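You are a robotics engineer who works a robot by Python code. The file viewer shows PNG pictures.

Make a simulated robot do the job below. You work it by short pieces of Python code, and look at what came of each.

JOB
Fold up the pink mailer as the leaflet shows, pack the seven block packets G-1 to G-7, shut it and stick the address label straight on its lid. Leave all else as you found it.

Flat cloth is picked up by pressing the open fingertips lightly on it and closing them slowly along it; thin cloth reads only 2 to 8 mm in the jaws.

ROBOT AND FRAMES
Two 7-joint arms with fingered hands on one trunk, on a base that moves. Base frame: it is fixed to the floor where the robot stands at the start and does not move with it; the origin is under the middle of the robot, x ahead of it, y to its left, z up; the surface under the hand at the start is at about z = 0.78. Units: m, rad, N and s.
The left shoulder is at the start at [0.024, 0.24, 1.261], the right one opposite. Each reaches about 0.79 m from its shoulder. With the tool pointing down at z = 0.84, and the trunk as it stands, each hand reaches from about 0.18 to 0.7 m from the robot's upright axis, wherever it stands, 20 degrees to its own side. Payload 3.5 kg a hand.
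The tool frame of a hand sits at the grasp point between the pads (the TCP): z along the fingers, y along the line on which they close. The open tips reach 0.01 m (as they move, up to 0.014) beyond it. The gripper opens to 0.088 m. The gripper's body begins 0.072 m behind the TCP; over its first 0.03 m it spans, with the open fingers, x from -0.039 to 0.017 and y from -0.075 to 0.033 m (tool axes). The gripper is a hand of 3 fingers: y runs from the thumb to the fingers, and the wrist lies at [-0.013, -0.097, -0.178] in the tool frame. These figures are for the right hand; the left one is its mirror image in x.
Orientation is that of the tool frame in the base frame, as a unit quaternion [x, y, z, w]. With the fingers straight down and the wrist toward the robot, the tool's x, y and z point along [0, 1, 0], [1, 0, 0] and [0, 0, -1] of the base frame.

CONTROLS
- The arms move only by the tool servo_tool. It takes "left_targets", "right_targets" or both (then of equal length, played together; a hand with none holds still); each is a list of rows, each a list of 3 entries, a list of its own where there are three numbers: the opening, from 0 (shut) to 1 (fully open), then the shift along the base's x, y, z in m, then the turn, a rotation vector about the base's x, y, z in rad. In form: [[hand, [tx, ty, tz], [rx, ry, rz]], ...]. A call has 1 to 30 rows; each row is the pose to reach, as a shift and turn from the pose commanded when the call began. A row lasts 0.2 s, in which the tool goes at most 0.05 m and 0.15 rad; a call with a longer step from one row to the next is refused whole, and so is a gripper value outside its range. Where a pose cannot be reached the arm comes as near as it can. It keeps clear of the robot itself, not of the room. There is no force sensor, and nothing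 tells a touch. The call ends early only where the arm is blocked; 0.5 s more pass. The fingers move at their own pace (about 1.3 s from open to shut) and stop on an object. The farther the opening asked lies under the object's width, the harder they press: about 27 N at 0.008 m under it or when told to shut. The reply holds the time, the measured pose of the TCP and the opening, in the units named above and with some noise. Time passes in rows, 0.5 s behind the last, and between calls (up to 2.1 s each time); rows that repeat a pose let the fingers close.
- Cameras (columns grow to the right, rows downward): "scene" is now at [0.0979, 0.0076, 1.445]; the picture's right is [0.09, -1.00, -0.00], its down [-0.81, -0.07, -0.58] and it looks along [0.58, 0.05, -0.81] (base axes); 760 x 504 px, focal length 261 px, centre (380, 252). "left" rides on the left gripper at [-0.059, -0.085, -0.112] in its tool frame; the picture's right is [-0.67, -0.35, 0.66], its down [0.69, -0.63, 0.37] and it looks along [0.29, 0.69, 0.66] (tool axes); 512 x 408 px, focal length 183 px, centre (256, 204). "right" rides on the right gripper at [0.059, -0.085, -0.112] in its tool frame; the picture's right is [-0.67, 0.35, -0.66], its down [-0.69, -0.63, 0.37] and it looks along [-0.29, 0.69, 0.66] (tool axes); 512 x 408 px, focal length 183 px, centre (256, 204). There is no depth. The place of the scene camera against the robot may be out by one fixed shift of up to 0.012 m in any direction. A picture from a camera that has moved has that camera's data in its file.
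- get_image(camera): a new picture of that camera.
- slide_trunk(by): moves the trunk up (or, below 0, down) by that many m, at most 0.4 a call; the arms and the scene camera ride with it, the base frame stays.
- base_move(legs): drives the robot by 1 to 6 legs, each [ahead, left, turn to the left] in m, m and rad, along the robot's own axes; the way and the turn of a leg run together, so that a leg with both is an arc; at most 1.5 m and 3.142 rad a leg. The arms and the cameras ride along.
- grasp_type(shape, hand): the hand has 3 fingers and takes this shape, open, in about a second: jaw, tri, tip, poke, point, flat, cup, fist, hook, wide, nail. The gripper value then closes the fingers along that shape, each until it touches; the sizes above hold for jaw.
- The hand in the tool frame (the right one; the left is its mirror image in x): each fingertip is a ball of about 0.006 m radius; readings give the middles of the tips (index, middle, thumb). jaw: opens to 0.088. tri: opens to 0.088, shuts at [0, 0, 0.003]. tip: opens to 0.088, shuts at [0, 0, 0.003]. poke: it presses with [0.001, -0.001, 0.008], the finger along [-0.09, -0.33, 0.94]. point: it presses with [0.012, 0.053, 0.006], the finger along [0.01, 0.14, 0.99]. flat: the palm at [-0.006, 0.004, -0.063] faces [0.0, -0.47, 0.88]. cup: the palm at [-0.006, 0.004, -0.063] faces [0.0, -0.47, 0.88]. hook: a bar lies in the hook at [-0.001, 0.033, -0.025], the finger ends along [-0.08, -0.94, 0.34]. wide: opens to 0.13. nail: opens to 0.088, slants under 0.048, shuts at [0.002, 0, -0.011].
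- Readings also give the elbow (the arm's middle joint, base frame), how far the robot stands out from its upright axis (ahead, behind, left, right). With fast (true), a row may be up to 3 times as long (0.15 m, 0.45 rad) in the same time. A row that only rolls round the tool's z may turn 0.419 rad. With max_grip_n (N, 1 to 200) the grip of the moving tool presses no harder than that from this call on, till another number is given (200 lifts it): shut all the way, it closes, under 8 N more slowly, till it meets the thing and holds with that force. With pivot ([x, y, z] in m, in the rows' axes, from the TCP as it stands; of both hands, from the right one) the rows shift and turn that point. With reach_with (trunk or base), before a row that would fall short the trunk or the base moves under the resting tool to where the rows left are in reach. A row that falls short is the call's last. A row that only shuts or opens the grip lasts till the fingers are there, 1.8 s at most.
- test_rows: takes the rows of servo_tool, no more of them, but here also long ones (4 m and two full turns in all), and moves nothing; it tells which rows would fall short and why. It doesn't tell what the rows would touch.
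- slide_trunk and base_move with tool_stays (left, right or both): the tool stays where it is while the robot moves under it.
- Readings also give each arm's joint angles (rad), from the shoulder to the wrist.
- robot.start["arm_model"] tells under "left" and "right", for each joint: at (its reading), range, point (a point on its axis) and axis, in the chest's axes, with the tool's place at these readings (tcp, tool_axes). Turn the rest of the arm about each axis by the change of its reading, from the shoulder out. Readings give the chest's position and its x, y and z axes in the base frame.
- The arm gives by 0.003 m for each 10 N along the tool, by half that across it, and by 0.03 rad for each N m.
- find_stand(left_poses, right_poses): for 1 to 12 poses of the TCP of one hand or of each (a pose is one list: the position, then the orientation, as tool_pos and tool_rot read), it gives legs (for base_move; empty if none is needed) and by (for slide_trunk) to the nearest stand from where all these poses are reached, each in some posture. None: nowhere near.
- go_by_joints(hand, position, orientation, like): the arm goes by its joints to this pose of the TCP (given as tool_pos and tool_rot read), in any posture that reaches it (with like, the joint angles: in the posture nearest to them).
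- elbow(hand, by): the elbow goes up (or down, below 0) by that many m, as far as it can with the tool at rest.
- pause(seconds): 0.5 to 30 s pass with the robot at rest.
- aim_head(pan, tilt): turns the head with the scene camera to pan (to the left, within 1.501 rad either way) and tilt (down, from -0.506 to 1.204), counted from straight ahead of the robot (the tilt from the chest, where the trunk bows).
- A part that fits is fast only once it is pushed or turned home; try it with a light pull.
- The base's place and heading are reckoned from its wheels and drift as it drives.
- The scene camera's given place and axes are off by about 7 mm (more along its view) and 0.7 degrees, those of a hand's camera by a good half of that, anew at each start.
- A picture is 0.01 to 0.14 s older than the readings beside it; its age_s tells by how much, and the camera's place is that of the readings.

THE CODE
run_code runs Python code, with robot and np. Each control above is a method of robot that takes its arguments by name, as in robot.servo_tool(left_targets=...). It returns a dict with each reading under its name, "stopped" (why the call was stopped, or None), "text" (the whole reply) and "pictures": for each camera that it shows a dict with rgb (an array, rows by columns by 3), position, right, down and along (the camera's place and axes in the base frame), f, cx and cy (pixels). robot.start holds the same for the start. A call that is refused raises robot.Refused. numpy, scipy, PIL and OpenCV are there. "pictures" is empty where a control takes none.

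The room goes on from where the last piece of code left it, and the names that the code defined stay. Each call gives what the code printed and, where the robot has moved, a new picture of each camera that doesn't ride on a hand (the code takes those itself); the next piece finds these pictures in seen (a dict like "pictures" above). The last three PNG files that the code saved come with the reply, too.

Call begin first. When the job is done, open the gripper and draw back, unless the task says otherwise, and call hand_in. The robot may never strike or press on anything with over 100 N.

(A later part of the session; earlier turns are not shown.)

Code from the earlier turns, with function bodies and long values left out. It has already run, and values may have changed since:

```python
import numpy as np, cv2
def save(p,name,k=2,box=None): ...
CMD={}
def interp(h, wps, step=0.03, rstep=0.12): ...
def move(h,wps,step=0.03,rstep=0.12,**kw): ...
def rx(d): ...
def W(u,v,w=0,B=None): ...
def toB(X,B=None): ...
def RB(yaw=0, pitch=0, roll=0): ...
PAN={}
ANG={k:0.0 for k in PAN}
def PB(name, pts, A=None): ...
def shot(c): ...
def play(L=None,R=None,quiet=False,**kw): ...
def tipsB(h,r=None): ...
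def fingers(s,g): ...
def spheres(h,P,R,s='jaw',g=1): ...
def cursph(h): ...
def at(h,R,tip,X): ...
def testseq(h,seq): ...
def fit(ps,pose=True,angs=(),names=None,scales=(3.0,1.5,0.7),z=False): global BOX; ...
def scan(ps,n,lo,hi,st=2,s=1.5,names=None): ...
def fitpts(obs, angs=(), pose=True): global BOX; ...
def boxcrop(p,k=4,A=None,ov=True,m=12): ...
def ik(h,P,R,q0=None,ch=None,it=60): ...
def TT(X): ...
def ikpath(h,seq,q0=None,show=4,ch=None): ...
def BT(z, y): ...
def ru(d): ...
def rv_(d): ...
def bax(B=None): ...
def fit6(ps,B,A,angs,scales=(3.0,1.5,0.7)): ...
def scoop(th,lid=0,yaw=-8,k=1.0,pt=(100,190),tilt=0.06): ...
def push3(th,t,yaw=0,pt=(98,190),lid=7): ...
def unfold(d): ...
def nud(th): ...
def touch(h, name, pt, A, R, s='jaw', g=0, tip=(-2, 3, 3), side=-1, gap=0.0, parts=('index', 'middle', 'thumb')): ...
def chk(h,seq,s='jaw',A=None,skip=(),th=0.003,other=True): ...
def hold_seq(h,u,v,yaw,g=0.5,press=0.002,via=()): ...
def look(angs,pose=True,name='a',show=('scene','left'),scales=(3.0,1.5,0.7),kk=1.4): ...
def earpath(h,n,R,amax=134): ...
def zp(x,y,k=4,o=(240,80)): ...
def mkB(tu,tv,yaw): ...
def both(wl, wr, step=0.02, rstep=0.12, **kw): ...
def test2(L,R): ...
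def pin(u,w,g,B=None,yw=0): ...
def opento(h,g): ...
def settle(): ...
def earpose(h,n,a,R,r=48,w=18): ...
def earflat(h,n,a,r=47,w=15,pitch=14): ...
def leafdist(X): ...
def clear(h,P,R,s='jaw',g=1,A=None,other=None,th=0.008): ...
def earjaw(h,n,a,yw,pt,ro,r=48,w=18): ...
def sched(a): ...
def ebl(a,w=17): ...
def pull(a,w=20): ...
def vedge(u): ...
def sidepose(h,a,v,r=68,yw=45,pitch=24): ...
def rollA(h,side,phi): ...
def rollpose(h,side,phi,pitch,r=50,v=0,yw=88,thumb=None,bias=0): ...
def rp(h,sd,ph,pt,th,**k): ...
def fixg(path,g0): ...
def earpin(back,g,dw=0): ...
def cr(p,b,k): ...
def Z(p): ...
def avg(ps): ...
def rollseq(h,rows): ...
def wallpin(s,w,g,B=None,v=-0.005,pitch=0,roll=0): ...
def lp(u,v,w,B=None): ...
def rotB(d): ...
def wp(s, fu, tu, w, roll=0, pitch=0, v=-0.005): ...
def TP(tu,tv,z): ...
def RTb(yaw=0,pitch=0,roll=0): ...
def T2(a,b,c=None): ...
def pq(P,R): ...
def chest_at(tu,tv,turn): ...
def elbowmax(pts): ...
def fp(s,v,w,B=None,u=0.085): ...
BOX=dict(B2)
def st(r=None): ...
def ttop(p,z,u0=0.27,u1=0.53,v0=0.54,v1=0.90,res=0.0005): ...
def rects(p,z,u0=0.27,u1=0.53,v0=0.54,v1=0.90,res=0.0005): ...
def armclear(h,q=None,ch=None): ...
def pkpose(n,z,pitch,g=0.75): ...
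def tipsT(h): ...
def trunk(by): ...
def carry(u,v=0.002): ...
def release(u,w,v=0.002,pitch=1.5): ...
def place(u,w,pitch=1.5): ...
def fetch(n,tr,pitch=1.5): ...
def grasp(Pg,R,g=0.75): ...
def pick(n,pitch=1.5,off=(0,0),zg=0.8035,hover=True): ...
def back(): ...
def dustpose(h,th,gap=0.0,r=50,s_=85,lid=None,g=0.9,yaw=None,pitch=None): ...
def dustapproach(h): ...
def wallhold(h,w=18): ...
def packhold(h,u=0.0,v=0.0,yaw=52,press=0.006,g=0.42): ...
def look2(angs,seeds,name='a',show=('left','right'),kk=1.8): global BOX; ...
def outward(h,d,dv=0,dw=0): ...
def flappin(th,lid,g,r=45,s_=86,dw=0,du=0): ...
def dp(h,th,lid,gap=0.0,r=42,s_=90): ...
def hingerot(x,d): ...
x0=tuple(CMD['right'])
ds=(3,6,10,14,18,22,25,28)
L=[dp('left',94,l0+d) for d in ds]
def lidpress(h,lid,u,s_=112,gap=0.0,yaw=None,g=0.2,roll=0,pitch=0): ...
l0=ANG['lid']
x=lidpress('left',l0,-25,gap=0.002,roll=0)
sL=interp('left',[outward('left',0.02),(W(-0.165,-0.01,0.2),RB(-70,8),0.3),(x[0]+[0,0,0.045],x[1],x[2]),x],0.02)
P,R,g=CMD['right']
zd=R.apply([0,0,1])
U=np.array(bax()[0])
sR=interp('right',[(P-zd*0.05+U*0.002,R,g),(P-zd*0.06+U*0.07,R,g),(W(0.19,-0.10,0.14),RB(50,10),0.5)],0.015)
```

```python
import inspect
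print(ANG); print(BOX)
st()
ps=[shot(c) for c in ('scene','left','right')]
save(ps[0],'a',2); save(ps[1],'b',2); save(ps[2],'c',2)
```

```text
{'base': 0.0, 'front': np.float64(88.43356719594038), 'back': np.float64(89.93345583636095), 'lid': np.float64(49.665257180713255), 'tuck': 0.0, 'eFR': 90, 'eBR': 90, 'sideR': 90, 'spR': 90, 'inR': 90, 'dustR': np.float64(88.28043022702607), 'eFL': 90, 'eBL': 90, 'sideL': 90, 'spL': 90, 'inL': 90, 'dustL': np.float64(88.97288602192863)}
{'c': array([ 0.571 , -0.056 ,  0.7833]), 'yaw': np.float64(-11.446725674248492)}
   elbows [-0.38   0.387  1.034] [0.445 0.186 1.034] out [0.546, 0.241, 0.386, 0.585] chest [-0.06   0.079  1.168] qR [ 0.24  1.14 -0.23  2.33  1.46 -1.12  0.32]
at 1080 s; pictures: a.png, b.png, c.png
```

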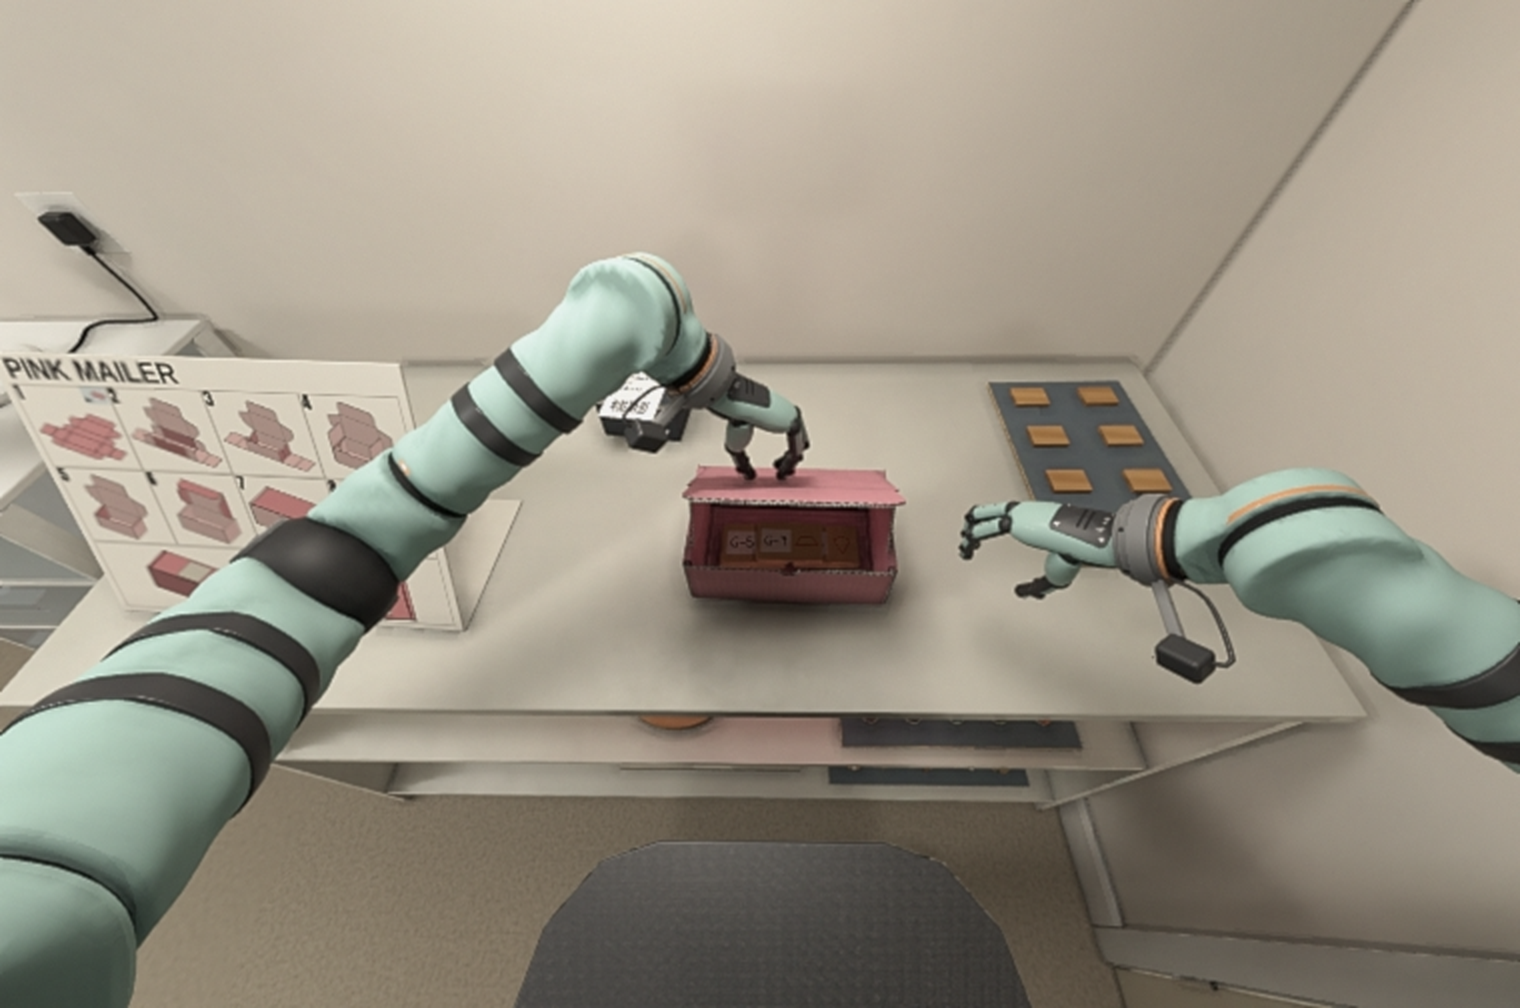

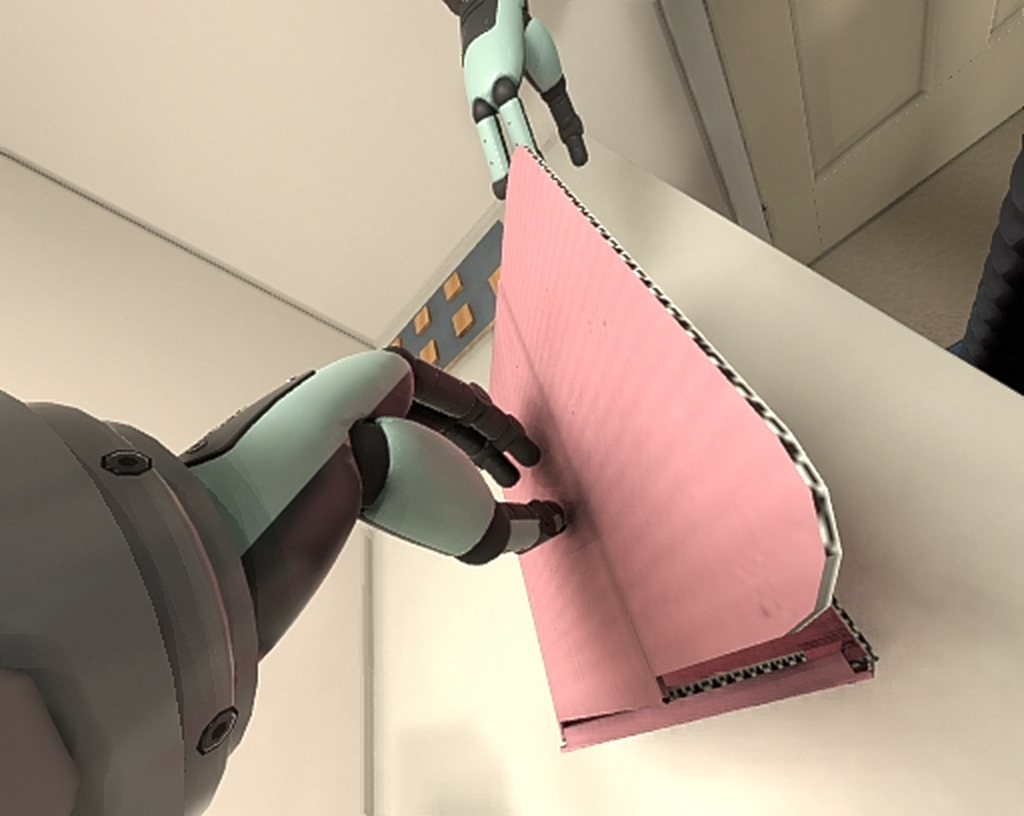

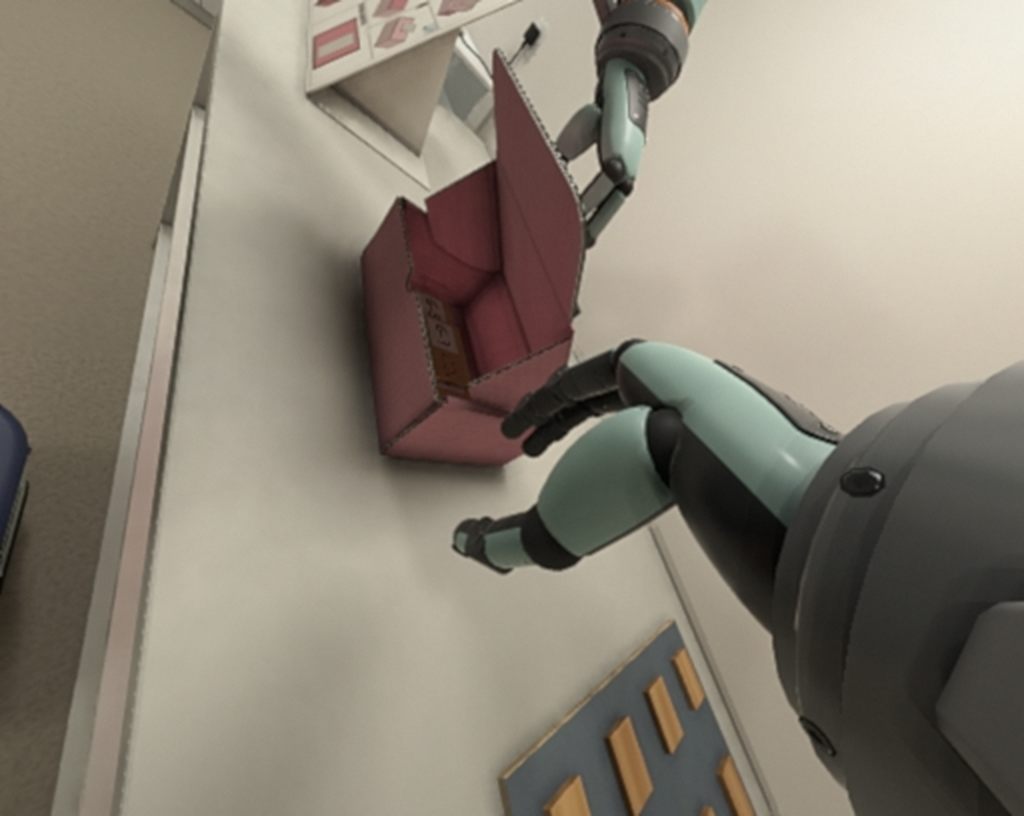

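```python
seq=[lidpress('left',a,-25) for a in (50,53,56,59,62,65,68,71)]
print(chk('left',seq,A=dict(ANG,lid=71)))
print(testseq('left',seq) if 'testseq' in globals() else '')
play(L=seq+[seq[-1]])
ANG['lid']=71
look(['lid','tuck','back','front'],show=('left','right'),kk=1.8)
print(ANG,BOX)
```

```text
{'lid:index_tip': (0, 7), 'lid:thumb_tip': (1, 7)}
test left : every row is in reach
True
t=1081.5 stop=None
  l pos=[ 0.5449 -0.0261  0.9125] err(mm)=[ 1.5 -1.2 -0.5] rerr=[ 0.002 -0.002 -0.003] w=0.0184
  r pos=[ 0.4336 -0.2224  0.9234] err(mm)=[ 0.8 -0.7  0.1] rerr=[ 0.003 -0.005  0.006] w=0.0436
fit [ 0.5694 -0.0541  0.7833] -11.33 {'lid': 69.2, 'tuck': -0.8, 'back': 91.0, 'front': 86.7} score 0.48
{'base': 0.0, 'front': np.float64(86.73338471231007), 'back': np.float64(90.9954853815698), 'lid': np.float64(69.16108146508405), 'tuck': np.float64(-0.8321527923491767), 'eFR': 90, 'eBR': 90, 'sideR': 90, 'spR': 90, 'inR': 90, 'dustR': np.float64(88.28043022702607), 'eFL': 90, 'eBL': 90, 'sideL': 90, 'spL': 90, 'inL': 90, 'dustL': np.float64(88.97288602192863)} {'c': array([ 0.5694, -0.0541,  0.7833]), 'yaw': np.float64(-11.328286208471612)}
at 1082 s; pictures: scene, a.png
```

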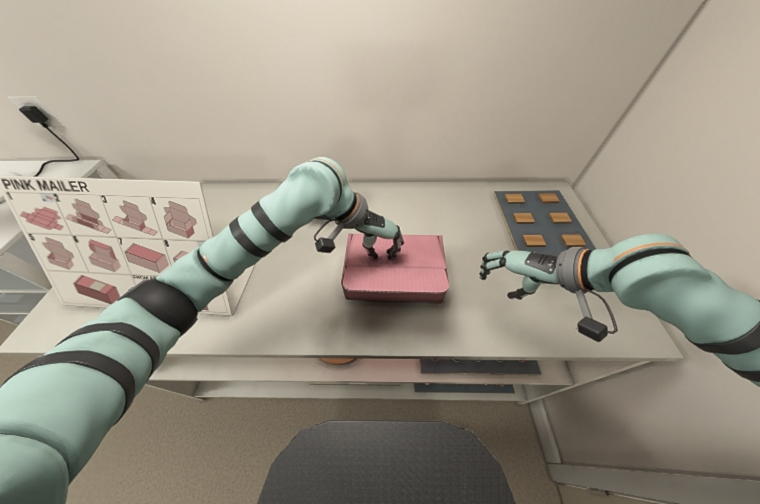

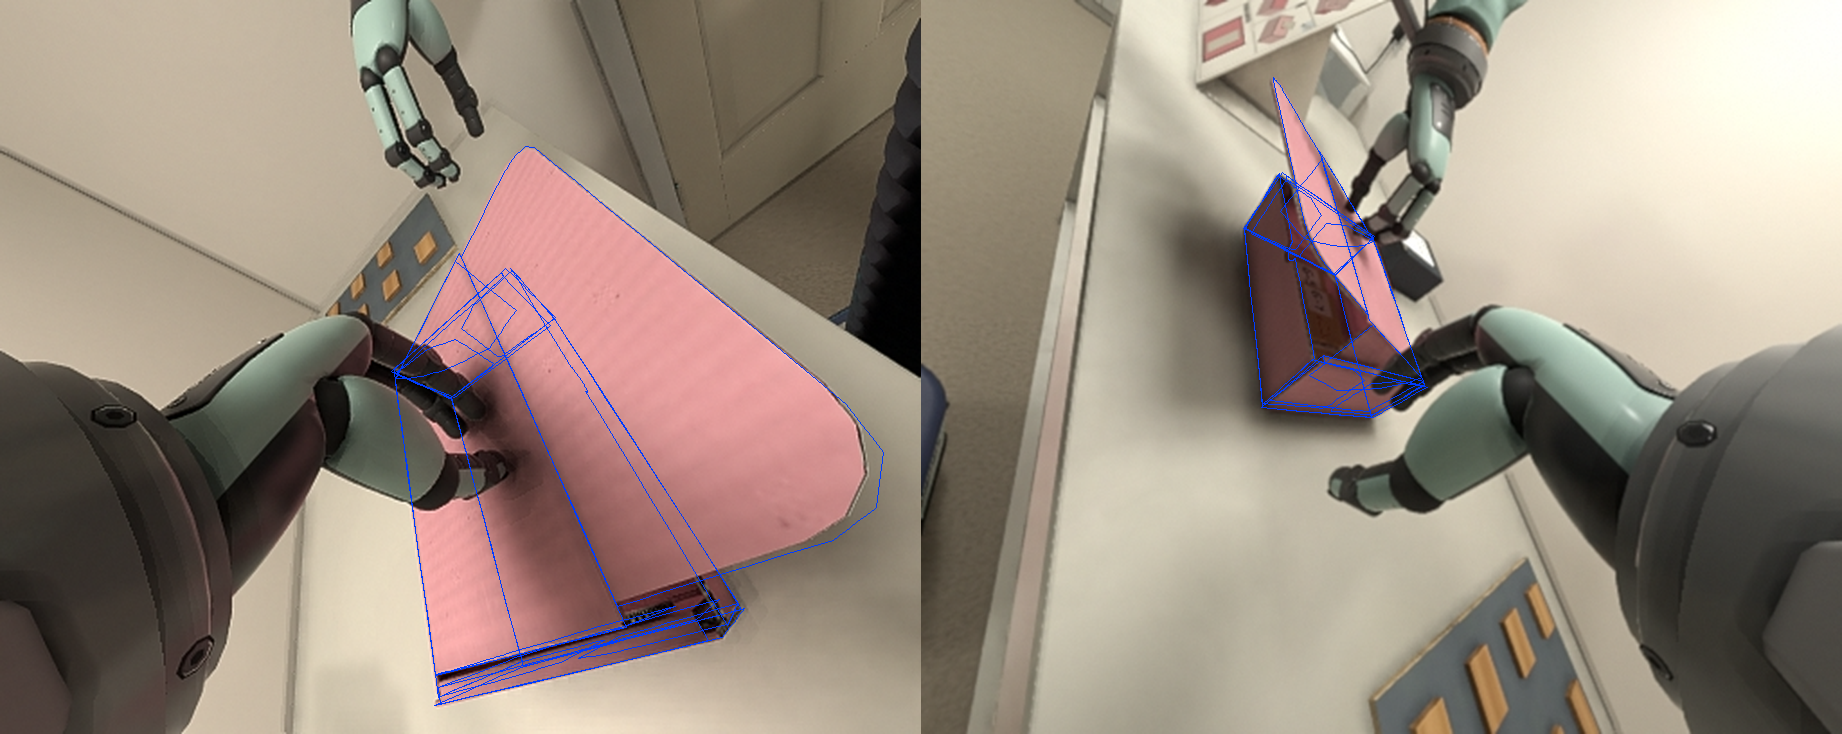

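```python
print(PAN['tuck'], PAN['lid'], PAN['front'], PAN['dustR'], PAN['spL'],sep='\n')
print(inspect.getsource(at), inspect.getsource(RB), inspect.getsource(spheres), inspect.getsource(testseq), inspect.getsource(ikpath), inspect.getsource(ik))
def tuck2d(th,ph,r,off=0):
    a=np.radians(th); b=np.radians(th+ph)
    C=np.array([69.7-134.8*np.sin(a),82+134.8*np.cos(a)]); t=np.array([-np.sin(b),np.cos(b)]); n=np.array([np.cos(b),np.sin(b)])
    return C+r*t+off*n,C,t,n
from scipy.optimize import brentq
def fulc(ph,F=(-71.2,82)):
    f=lambda th:(np.array(F)-tuck2d(th,ph,0)[1])@tuck2d(th,ph,0)[3]+1.5
    ths=np.arange(92,40,-0.25); v=[f(t) for t in ths]
    for i in range(len(ths)-1):
        if v[i]>0>=v[i+1]: return brentq(f,ths[i],ths[i+1])
for ph in (0,15,30,45,55,65,70,75,80,85,88,90):
    th=fulc(ph)
    if th: 
        P,C,t,n=tuck2d(th,ph,60,7.5); print(ph,round(th,1),P.round(1),'rf',round((np.array([-71.2,82])-C)@t,1))
    else: print(ph,None)
print(PB('tuck',(0,286.5+60),dict(ANG,lid=55,tuck=106,back=90))*1000, tuck2d(55,106,60)[0])
```

```text
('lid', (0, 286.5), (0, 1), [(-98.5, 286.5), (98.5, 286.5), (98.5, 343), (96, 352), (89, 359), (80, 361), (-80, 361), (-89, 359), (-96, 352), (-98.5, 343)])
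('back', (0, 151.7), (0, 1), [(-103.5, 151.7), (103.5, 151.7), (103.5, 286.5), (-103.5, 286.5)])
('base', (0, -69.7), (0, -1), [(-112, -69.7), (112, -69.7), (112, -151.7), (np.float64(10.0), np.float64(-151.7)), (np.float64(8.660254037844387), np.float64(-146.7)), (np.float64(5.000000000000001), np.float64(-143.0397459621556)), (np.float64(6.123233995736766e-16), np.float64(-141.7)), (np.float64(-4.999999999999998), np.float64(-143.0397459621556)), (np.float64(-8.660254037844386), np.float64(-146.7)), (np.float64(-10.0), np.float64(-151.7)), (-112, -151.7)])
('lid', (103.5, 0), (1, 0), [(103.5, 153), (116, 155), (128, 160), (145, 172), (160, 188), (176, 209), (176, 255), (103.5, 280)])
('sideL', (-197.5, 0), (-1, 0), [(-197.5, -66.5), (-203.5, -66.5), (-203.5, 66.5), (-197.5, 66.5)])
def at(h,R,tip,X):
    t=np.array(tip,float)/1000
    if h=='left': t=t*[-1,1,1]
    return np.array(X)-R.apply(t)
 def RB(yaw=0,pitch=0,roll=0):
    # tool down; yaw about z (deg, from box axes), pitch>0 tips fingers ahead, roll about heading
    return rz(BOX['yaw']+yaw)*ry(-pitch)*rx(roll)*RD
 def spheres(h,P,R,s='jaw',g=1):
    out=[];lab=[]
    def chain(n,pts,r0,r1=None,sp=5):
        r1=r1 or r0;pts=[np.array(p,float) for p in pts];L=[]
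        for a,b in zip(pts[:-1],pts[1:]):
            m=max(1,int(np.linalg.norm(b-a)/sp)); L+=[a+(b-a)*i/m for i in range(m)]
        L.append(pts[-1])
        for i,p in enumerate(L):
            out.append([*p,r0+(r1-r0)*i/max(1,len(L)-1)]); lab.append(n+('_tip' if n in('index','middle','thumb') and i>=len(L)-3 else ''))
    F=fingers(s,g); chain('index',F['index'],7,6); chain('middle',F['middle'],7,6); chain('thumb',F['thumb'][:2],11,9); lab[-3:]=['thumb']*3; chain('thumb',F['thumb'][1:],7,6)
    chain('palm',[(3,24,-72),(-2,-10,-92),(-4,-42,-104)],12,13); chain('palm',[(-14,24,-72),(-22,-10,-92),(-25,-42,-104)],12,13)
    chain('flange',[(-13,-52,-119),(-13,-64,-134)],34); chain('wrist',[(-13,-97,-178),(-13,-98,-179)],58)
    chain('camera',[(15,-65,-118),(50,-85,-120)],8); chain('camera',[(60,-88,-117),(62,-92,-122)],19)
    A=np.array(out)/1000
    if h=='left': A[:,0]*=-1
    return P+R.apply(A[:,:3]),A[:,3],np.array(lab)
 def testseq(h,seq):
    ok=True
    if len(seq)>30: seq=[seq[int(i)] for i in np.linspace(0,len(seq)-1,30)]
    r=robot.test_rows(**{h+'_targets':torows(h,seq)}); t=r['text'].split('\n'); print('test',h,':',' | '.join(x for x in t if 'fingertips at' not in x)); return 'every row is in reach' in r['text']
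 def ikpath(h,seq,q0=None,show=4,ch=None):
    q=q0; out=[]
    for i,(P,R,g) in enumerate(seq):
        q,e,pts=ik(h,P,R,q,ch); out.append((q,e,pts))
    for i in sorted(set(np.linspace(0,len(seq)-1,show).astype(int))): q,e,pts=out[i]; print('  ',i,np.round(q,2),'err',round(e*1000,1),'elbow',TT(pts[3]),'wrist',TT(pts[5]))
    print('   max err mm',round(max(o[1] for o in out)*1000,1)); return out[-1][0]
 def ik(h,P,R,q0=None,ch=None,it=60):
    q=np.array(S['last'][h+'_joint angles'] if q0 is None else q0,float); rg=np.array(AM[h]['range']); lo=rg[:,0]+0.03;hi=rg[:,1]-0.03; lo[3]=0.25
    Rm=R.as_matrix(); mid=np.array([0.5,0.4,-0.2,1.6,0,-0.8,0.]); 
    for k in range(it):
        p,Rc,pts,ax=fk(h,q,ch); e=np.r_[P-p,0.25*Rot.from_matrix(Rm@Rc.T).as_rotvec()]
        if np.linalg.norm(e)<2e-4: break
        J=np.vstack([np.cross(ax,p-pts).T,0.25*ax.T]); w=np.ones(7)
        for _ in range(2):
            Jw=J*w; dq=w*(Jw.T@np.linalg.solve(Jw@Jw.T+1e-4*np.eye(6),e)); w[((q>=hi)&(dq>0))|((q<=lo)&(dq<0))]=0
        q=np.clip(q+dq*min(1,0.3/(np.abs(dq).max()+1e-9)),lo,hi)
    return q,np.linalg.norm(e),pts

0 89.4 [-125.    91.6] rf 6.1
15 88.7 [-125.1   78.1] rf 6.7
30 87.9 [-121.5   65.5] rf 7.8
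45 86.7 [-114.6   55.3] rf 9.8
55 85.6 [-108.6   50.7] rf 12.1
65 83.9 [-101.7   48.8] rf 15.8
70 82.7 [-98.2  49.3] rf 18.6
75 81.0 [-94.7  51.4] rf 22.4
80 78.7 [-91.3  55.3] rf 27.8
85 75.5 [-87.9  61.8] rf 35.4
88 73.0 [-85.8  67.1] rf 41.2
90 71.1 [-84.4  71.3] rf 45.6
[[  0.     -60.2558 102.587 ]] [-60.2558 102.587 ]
at 1082 s; pictures: none, as the robot has not moved
```

```python
print(fingers('jaw',1))
def thumbtuck(th,ph,pitch,u=10,r=60,yaw=10,gap=0,g=1):
    P=tuck2d(th,ph,r,7.5+gap)[0]; R=RB(yaw,pitch)
    return at('right',R,(0,-50,1),W(u/1000,P[0]/1000,P[1]/1000)),R,g
def hold(vt,wt,vi=78,wi=69,ui=50,roll=8):
    # left: index tip at (ui,vi,wi), thumb tip at (.,vt,wt)
    from scipy.optimize import fsolve
    def f(x):
        R=RB(x[0],x[1],roll); P=at('left',R,(5,49,2),W(ui/1000,vi/1000,wi/1000)); T=toB(P+R.apply([0,-0.05,0.001]))*1000
        return np.ravel(T)[1:]-[vt,wt]
    x=fsolve(f,[-85,-10]); R=RB(x[0],x[1],roll); 
    return (at('left',R,(5,49,2),W(ui/1000,vi/1000,wi/1000)),R,1),x
A=dict(ANG,lid=88,tuck=0,back=90)
for roll in (-15,-8,0,8,15):
    p,x=hold(64,90.5,roll=roll); print(roll,x.round(1),clear('left',p[0],p[1],'jaw',1,A,None,0.006), (toB(p[0]+p[1].apply([0,0,-0.1]))*1000).round())
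path=[(88,0,35),(88,15,35),(87.5,30,35),(86.5,45,32),(85.5,55,30),(83.5,65,28),(80.5,75,25),(75,85,22),(68,93,22),(61,101,22),(55,106,22)]
for th,ph,p in path:
    P,R,g=thumbtuck(th,ph,p); print(th,ph,clear('right',P,R,'jaw',g,dict(A,lid=th,tuck=ph),None,0.012))
seq=[thumbtuck(*x) for x in path]
ikpath('right',seq,show=5)
```

```text
{'index': [(5, 30, -66), array([  5.,  44., -26.]), (5, 50.0, 3)], 'middle': [(-12, 30, -66), array([-11.,  58., -30.]), array([-10.,  58.,  -8.]), (-9, 50.0, 3)], 'thumb': [(0, -18, -80), array([  0., -35., -41.]), array([  0., -46., -14.]), (0, -50.0, 2)]}
-15 [-78.7 -12.7] {'back:index': 5, 'back:index_tip': 1, 'back:thumb_tip': 3, 'lid:index': 6, 'lid:index_tip': 5, 'lid:thumb_tip': 0} [ 18. 103. 175.]
-8 [-78.7 -12.4] {'back:index': 3, 'back:index_tip': 1, 'back:thumb_tip': 3, 'lid:index': 4, 'lid:index_tip': 3, 'lid:thumb_tip': 0} [ 20.  92. 177.]
0 [-78.7 -12. ] {'back:index': 1, 'back:index_tip': 1, 'back:thumb_tip': 3, 'lid:index': 2, 'lid:index_tip': 2, 'lid:thumb_tip': 0} [ 23.  78. 179.]
8 [-78.8 -11.6] {'back:index': -1, 'back:index_tip': -1, 'back:thumb_tip': 3, 'lid:index': 0, 'lid:index_tip': 1, 'lid:thumb_tip': 0} [ 25.  64. 178.]
15 [-79.  -11.2] {'back:index': -2, 'back:index_tip': -2, 'back:thumb_tip': 3, 'lid:index': -2, 'lid:index_tip': 0, 'lid:thumb_tip': 0} [ 26.  51. 176.]
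88 0 {'tuck:thumb_tip': -1}
88 15 {'tuck:thumb_tip': -1}
87.5 30 {'tuck:thumb_tip': -1}
86.5 45 {'lid:index_tip': 12, 'lid:middle_tip': 12, 'tuck:thumb_tip': -1}
85.5 55 {'lid:index_tip': 2, 'lid:middle_tip': 3, 'tuck:thumb_tip': -1}
83.5 65 {'lid:index': 8, 'lid:index_tip': -4, 'lid:middle_tip': -4, 'tuck:thumb': 10, 'tuck:thumb_tip': -1}
80.5 75 {'lid:index': 3, 'lid:index_tip': -5, 'lid:middle': 9, 'lid:middle_tip': -5, 'tuck:thumb': 8, 'tuck:thumb_tip': -1}
75 85 {'front:thumb': 8, 'front:thumb_tip': 7, 'lid:index': 3, 'lid:index_tip': -5, 'lid:middle': 10, 'lid:middle_tip': -6, 'tuck:thumb': 7, 'tuck:thumb_tip': -1}
68 93 {'front:thumb': 7, 'front:thumb_tip': 0, 'lid:index': 9, 'lid:index_tip': -1, 'lid:middle_tip': 0, 'tuck:thumb': 6, 'tuck:thumb_tip': -1}
61 101 {'front:thumb_tip': 3, 'lid:index_tip': 7, 'lid:middle_tip': 9, 'tuck:thumb': 6, 'tuck:thumb_tip': -1}
55 106 {'tuck:thumb': 6, 'tuck:thumb_tip': -1}
   0 [ 0.21  0.18 -0.83  2.24 -0.25 -1.44  1.16] err 0.1 elbow [0.208 0.169 0.866] wrist [-0.005  0.308  0.999]
   2 [ 0.19  0.22 -0.85  2.17 -0.32 -1.35  1.23] err 0.0 elbow [0.22  0.165 0.867] wrist [-0.005  0.311  0.97 ]
   5 [ 0.25  0.18 -0.77  2.07 -0.14 -1.4   1.17] err 0.0 elbow [0.208 0.185 0.869] wrist [-0.007  0.346  0.969]
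   7 [ 0.32  0.11 -0.67  2.05  0.04 -1.53  1.09] err 0.0 elbow [0.187 0.205 0.872] wrist [-0.009  0.375  0.995]
   10 [ 0.41  0.05 -0.58  2.07  0.15 -1.65  1.03] err 0.0 elbow [0.167 0.231 0.88 ] wrist [-0.009  0.395  1.037]
   max err mm 0.1
at 1082 s; pictures: none, as the robot has not moved
```

```python
seq=[lidpress('left',a,-25) for a in (72,75,78,81,84,87)]
play(L=seq+[seq[-1]],quiet=True)
ANG['lid']=86
look(['lid','tuck','back','front'],show=('left','right'),kk=1.8,name='a')
seq=[lidpress('left',a,-25) for a in (84,80,75,70,64,58)]
P,R,g=seq[-1]; seq.append((P+[0,0,0.02],R,g))
play(L=seq)
look2(['lid','tuck','back','front'],[dict(lid=l) for l in (58,64,70,76,82)],name='b')
```

```text
fit [ 0.5679 -0.054   0.7833] -10.15 {'lid': 85.1, 'tuck': -0.3, 'back': 92.1, 'front': 88.3} score 0.484
t=1085.4 stop=None
  l pos=[ 0.5474 -0.0263  0.9506] err(mm)=[ 0.5 -1.5 -1.3] rerr=[ 0.004 -0.002 -0.003] w=0.0166
  r pos=[ 0.4335 -0.2224  0.9234] err(mm)=[ 0.7 -0.7  0.1] rerr=[ 0.003 -0.005  0.006] w=0.0436
fit [ 0.567  -0.0538  0.7833] -10.68 {'lid': 68.0, 'tuck': -0.9, 'back': 90.4, 'front': 86.1} score 0.493
at 1085 s; pictures: scene, a.png, b.png
```

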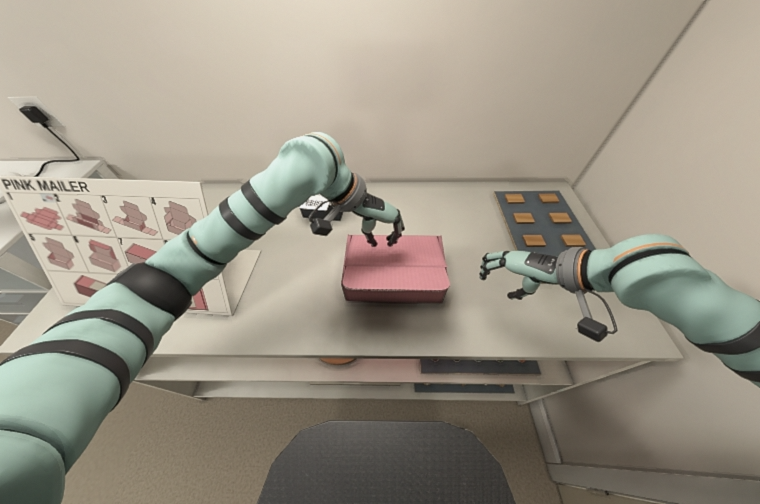

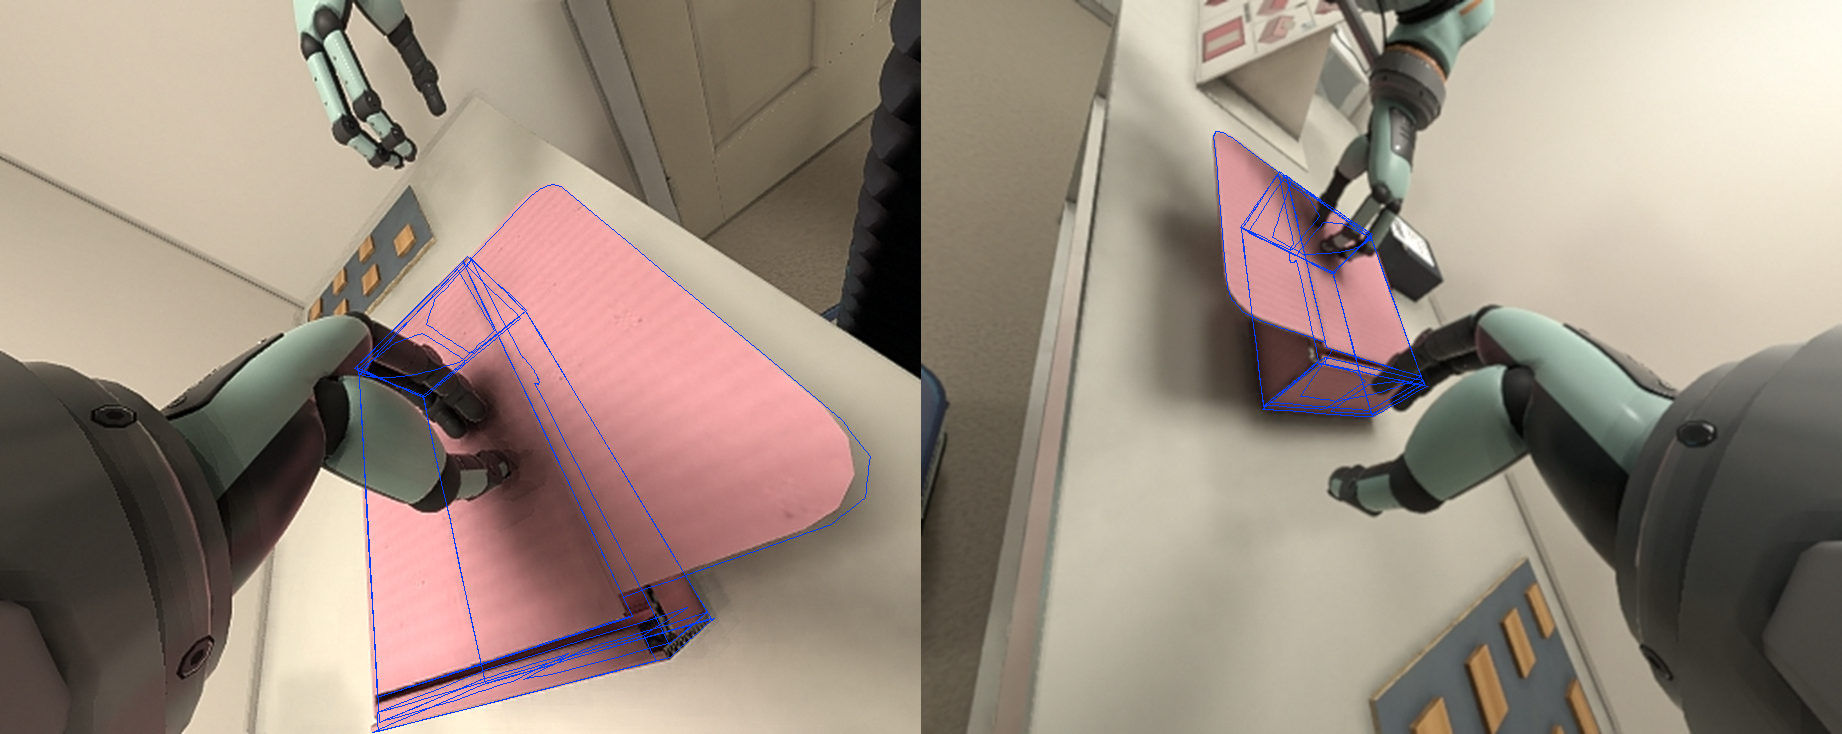

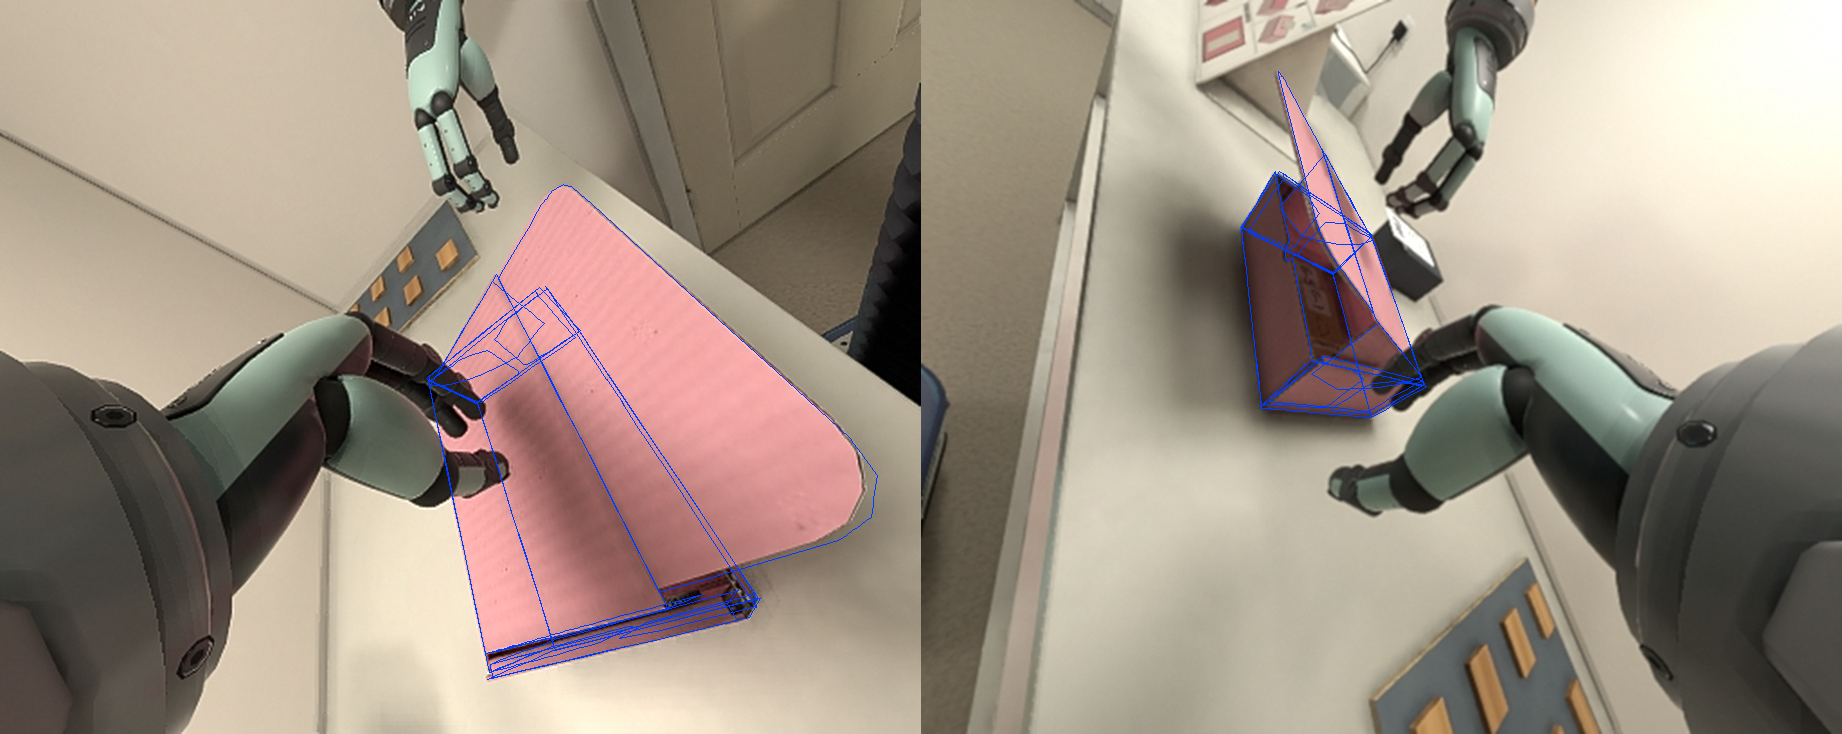

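```python
def wthumb(lid,v=64,gap=0): a=np.radians(lid); return 82+(7.5+gap-(v-69.7)*np.cos(a))/np.sin(a)
p0,x=hold(70,wthumb(68)+25,vi=88,wi=69+28,roll=-8); p1,_=hold(68,wthumb(68)+4,vi=84,wi=73,roll=-8); p2,_=hold(64,wthumb(68,gap=1.5),vi=79,wi=70,roll=-8)
sl=interp('left',[p0,p1,p2],0.02,0.1); print(chk('left',sl)); testseq('left',sl)
pr=thumbtuck(68,0,40,r=64,gap=25)
sr=interp('right',[(W(0.13,-0.14,0.21),RB(30,25),0.8),pr],0.03,0.1); print(chk('right',sr,th=0.01)); testseq('right',sr); ikpath('right',sr)
for i in (0,len(sl)//2,len(sl)-1): print(TT(sl[i][0]))
```

```text
{'back:index_tip': (2, 9), 'lid:thumb_tip': (1, 9)}
test left : every row is in reach
{'other:index_tip': (-14, 9), 'other:index': (3, 9), 'other:middle': (9, 9), 'other:middle_tip': (-7, 9)}
test right : right hand would fall short: row 3, 4, 5, 6, 7, 8, 9, 10 (row 3: joint 4 at its end (1 is at the shoulder); short by 0.017 m and 0.07 rad; another posture of the arm reaches the last pose; with reach_with the robot looks for a place from which the rows are in reach)
   0 [ 0.21  1.11 -0.22  2.41  1.33 -1.13  0.49] err 0.0 elbow [0.442 0.183 1.027] wrist [0.233 0.37  1.089]
   3 [ 0.19  0.51  0.    2.48  1.3  -1.65  0.55] err 43.5 elbow [0.323 0.18  0.904] wrist [0.208 0.358 1.098]
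   6 [ 0.08 -0.37 -0.23  2.48  0.43 -1.63  0.1 ] err 42.4 elbow [0.063 0.132 0.885] wrist [0.089 0.335 1.087]
   9 [-0.   -0.37 -0.59  2.34 -0.25 -1.21  0.35] err 0.1 elbow [0.055 0.108 0.889] wrist [-0.     0.318  1.077]
   max err mm 62.9
[-0.067  0.558  0.943]
[-0.047  0.634  0.9  ]
[-0.043  0.642  0.866]
at 1085 s; pictures: scene
```

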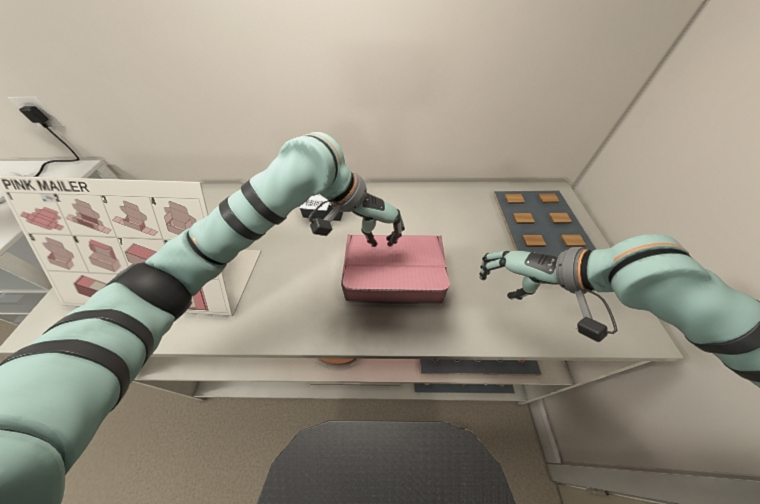

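```python
play(L=sl); print(tipsB('left'))
for wps in ([(W(0.17,-0.06,0.16),RB(30,40),0.8),(W(0.08,-0.06,0.215),RB(20,45),1),thumbtuck(68,0,45,r=64,gap=15)],
            [(W(0.17,-0.04,0.17),RB(35,45),0.8),(W(0.07,-0.05,0.215),RB(25,50),1),thumbtuck(68,0,50,r=64,gap=15,yaw=15)]):
    sr=interp('right',wps,0.03,0.1); print(chk('right',sr,th=0.01)); testseq('right',sr); ikpath('right',sr,show=6)
```

```text
t=1088.2 stop=None
  l pos=[ 0.6404 -0.0709  0.8655] err(mm)=[ 0.9 -0.7 -0.8] rerr=[-0.001 -0.002  0.002] w=0.083
  r pos=[ 0.4339 -0.2225  0.9236] err(mm)=[ 1.1 -0.8  0.3] rerr=[ 0.003 -0.005  0.006] w=0.0436
[[ 50.7  79.8  69.2]
 [ 48.   93.3  66.3]
 [-43.9  65.1  93. ]]
{}
test right : every row is in reach
   0 [ 0.19  1.09 -0.21  2.34  1.36 -1.08  0.35] err 0.0 elbow [0.441 0.18  1.018] wrist [0.246 0.383 1.075]
   2 [ 0.1   0.96 -0.15  2.37  1.16 -0.99  0.36] err 0.0 elbow [0.424 0.157 0.985] wrist [0.244 0.368 1.058]
   5 [ 0.    0.73 -0.12  2.38  0.87 -0.84  0.33] err 0.0 elbow [0.378 0.123 0.933] wrist [0.233 0.352 1.028]
   7 [ 0.01  0.51 -0.15  2.42  0.66 -0.9   0.37] err 0.0 elbow [0.324 0.12  0.895] wrist [0.198 0.342 1.027]
   10 [ 0.02 -0.13 -0.25  2.48  0.39 -1.17  0.12] err 0.2 elbow [0.136 0.116 0.863] wrist [0.109 0.328 1.055]
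   13 [-0.13 -0.37 -0.63  2.34 -0.33 -0.97  0.26] err 0.0 elbow [0.057 0.077 0.89 ] wrist [0.001 0.306 1.054]
   max err mm 0.2
{}
test right : every row is in reach
   0 [ 0.2   1.08 -0.2   2.33  1.38 -1.06  0.32] err 0.0 elbow [0.441 0.18  1.017] wrist [0.249 0.386 1.074]
   2 [ 0.11  0.96 -0.14  2.33  1.23 -0.93  0.25] err 0.0 elbow [0.424 0.159 0.985] wrist [0.252 0.378 1.057]
   5 [ 0.04  0.75 -0.1   2.29  1.04 -0.7   0.11] err 0.0 elbow [0.384 0.135 0.938] wrist [0.247 0.373 1.023]
   7 [ 0.04  0.53 -0.12  2.33  0.84 -0.73  0.14] err 0.1 elbow [0.329 0.131 0.898] wrist [0.212 0.364 1.018]
   10 [ 0.07  0.1  -0.29  2.42  0.4  -0.96  0.23] err 0.0 elbow [0.202 0.133 0.86 ] wrist [0.117 0.341 1.038]
   13 [-0.12 -0.27 -0.61  2.36 -0.22 -0.86  0.21] err 0.1 elbow [0.085 0.075 0.879] wrist [0.016 0.303 1.04 ]
   max err mm 0.1
at 1088 s; pictures: scene
```

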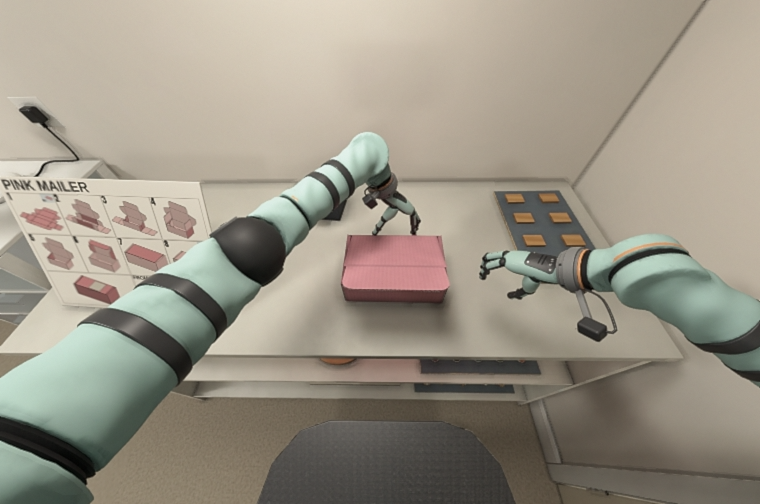

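```python
wps=[(W(0.17,-0.04,0.17),RB(35,45),0.8),(W(0.07,-0.05,0.215),RB(25,50),1),thumbtuck(68,0,48,r=64,gap=15,yaw=15,u=15)]
move('right',wps,0.03,0.1); st(); print(tipsB('right'))
look(['lid','tuck','back','front'],show=('left','right'),kk=1.8)
```

```text
t=1091.6 stop=None
  l pos=[ 0.6406 -0.0696  0.8633] err(mm)=[ 1.1  0.6 -3. ] rerr=[-0.001  0.     0.002] w=0.083
  r pos=[ 0.4904 -0.0459  0.9977] err(mm)=[-2.1  0.5 -0.8] rerr=[-0.002  0.002 -0.002] w=0.0866
   elbows [-0.241  0.412  1.084] [0.139 0.114 0.864] out [0.659, 0.241, 0.307, 0.3] chest [-0.06   0.078  1.167] qR [ 0.04 -0.08 -0.64  2.39 -0.25 -1.08  0.55]
[[  -7.4  -44.5  248.1]
 [   7.   -39.6  250. ]
 [  14.6 -108.3  176.7]]
fit [ 0.5675 -0.0552  0.7833] -10.41 {'lid': 68.1, 'tuck': 0.5, 'back': 89.9, 'front': 86.3} score 0.454
at 1092 s; pictures: scene, a.png
```

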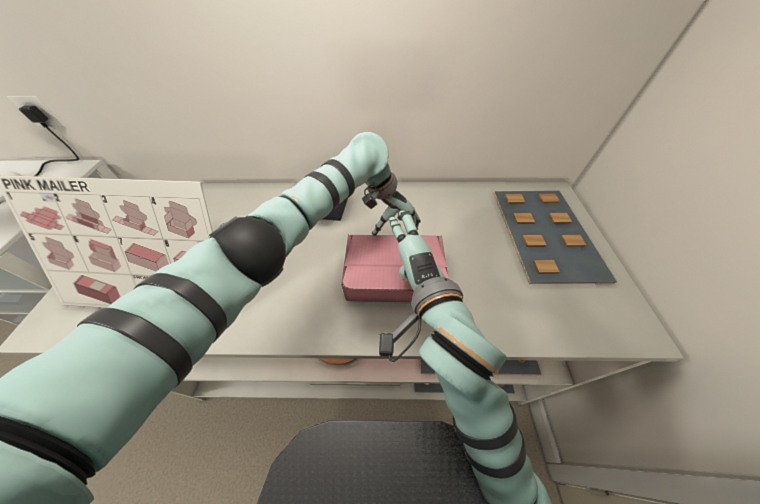

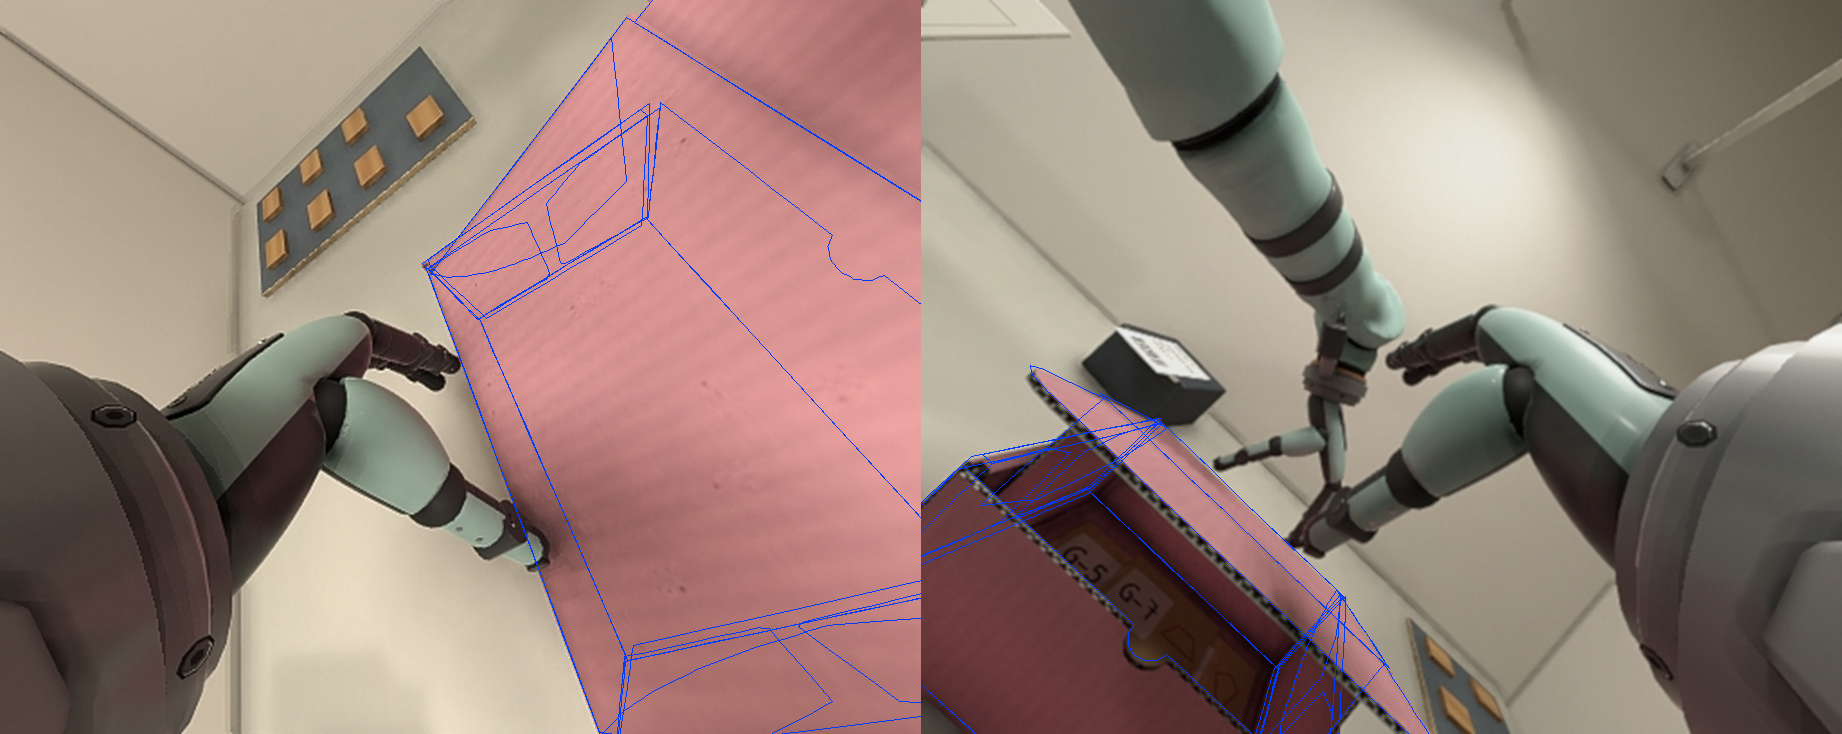

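```python
def rr(th,ph,p): return 65-7.5*np.radians((th+ph-68)-(p-48))
def tt(th,ph,p,**k): return thumbtuck(th,ph,p,r=rr(th,ph,p),u=15,yaw=15,**k)
path=[(68,0,48),(72,0,47),(76,0,46),(80,0,45),(84,0,44),(87,0,43),(89.3,0,42),(89,8,42),(88.6,16,42),(88.2,24,42),(87.8,32,42),(87.4,38,42)]
sr=[thumbtuck(68,0,48,r=65,gap=6,yaw=15,u=15)]+[tt(*x) for x in path]
for x in path[-3:]+[(85.5,55,42),(83.5,65,42),(79,74,42)]:
    P,R,g=tt(*x); X,rad,lab=spheres('right',P,R,'jaw',1); print(x,clear('right',P,R,'jaw',1,dict(ANG,lid=x[0],tuck=x[1]),cursph('left'),0.012),'lowest',lab[(X[:,2]-rad).argmin()],round((X[:,2]-rad).min()-0.7815,3))
if testseq('right',sr):
    play(R=sr[:8],quiet=True); print(tipsB('left'))
    play(R=sr[8:]); st(); print(tipsB('left'),tipsB('right'))
    ANG.update(lid=87,tuck=38)
    look(['lid','tuck','back','front'],show=('left','right'),kk=1.8)
```

```text
(88.2, 24, 42) {'tuck:thumb_tip': -1} lowest thumb_tip 0.066
(87.8, 32, 42) {'tuck:thumb_tip': -1} lowest thumb_tip 0.06
(87.4, 38, 42) {'tuck:thumb_tip': -1} lowest thumb_tip 0.056
(85.5, 55, 42) {'tuck:thumb_tip': -1} lowest thumb_tip 0.05
(83.5, 65, 42) {'tuck:thumb_tip': -1} lowest thumb_tip 0.05
(79, 74, 42) {'front:thumb_tip': 11, 'tuck:thumb': 12, 'tuck:thumb_tip': -1} lowest thumb_tip 0.059
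test right : every row is in reach
[[ 48.6  78.6  67. ]
 [ 46.   92.1  64.1]
 [-46.1  64.3  90.8]]
t=1095.2 stop=None
  l pos=[ 0.6381 -0.0703  0.8655] err(mm)=[-1.4 -0.1 -0.8] rerr=[-0.001 -0.002  0.002] w=0.083
  r pos=[ 0.4876 -0.0456  0.881 ] err(mm)=[0.  0.5 2.1] rerr=[ 0.001  0.004 -0.004] w=0.0792
   elbows [-0.241  0.414  1.084] [0.231 0.13  0.869] out [0.658, 0.241, 0.307, 0.364] chest [-0.06   0.076  1.167] qR [ 0.08  0.24 -0.78  2.17 -0.47 -1.01  1.09]
[[ 49.6  76.5  69.2]
 [ 47.   90.   66.3]
 [-45.   62.2  93. ]] [[  -9.5  -44.7  127.5]
 [   4.9  -39.7  129.3]
 [  14.4 -116.3   63.3]]
fit [ 0.5715 -0.0537  0.7833] -8.84 {'lid': 82.2, 'tuck': 38.7, 'back': 88.8, 'front': 86.3} score 0.427
at 1096 s; pictures: scene, a.png
```

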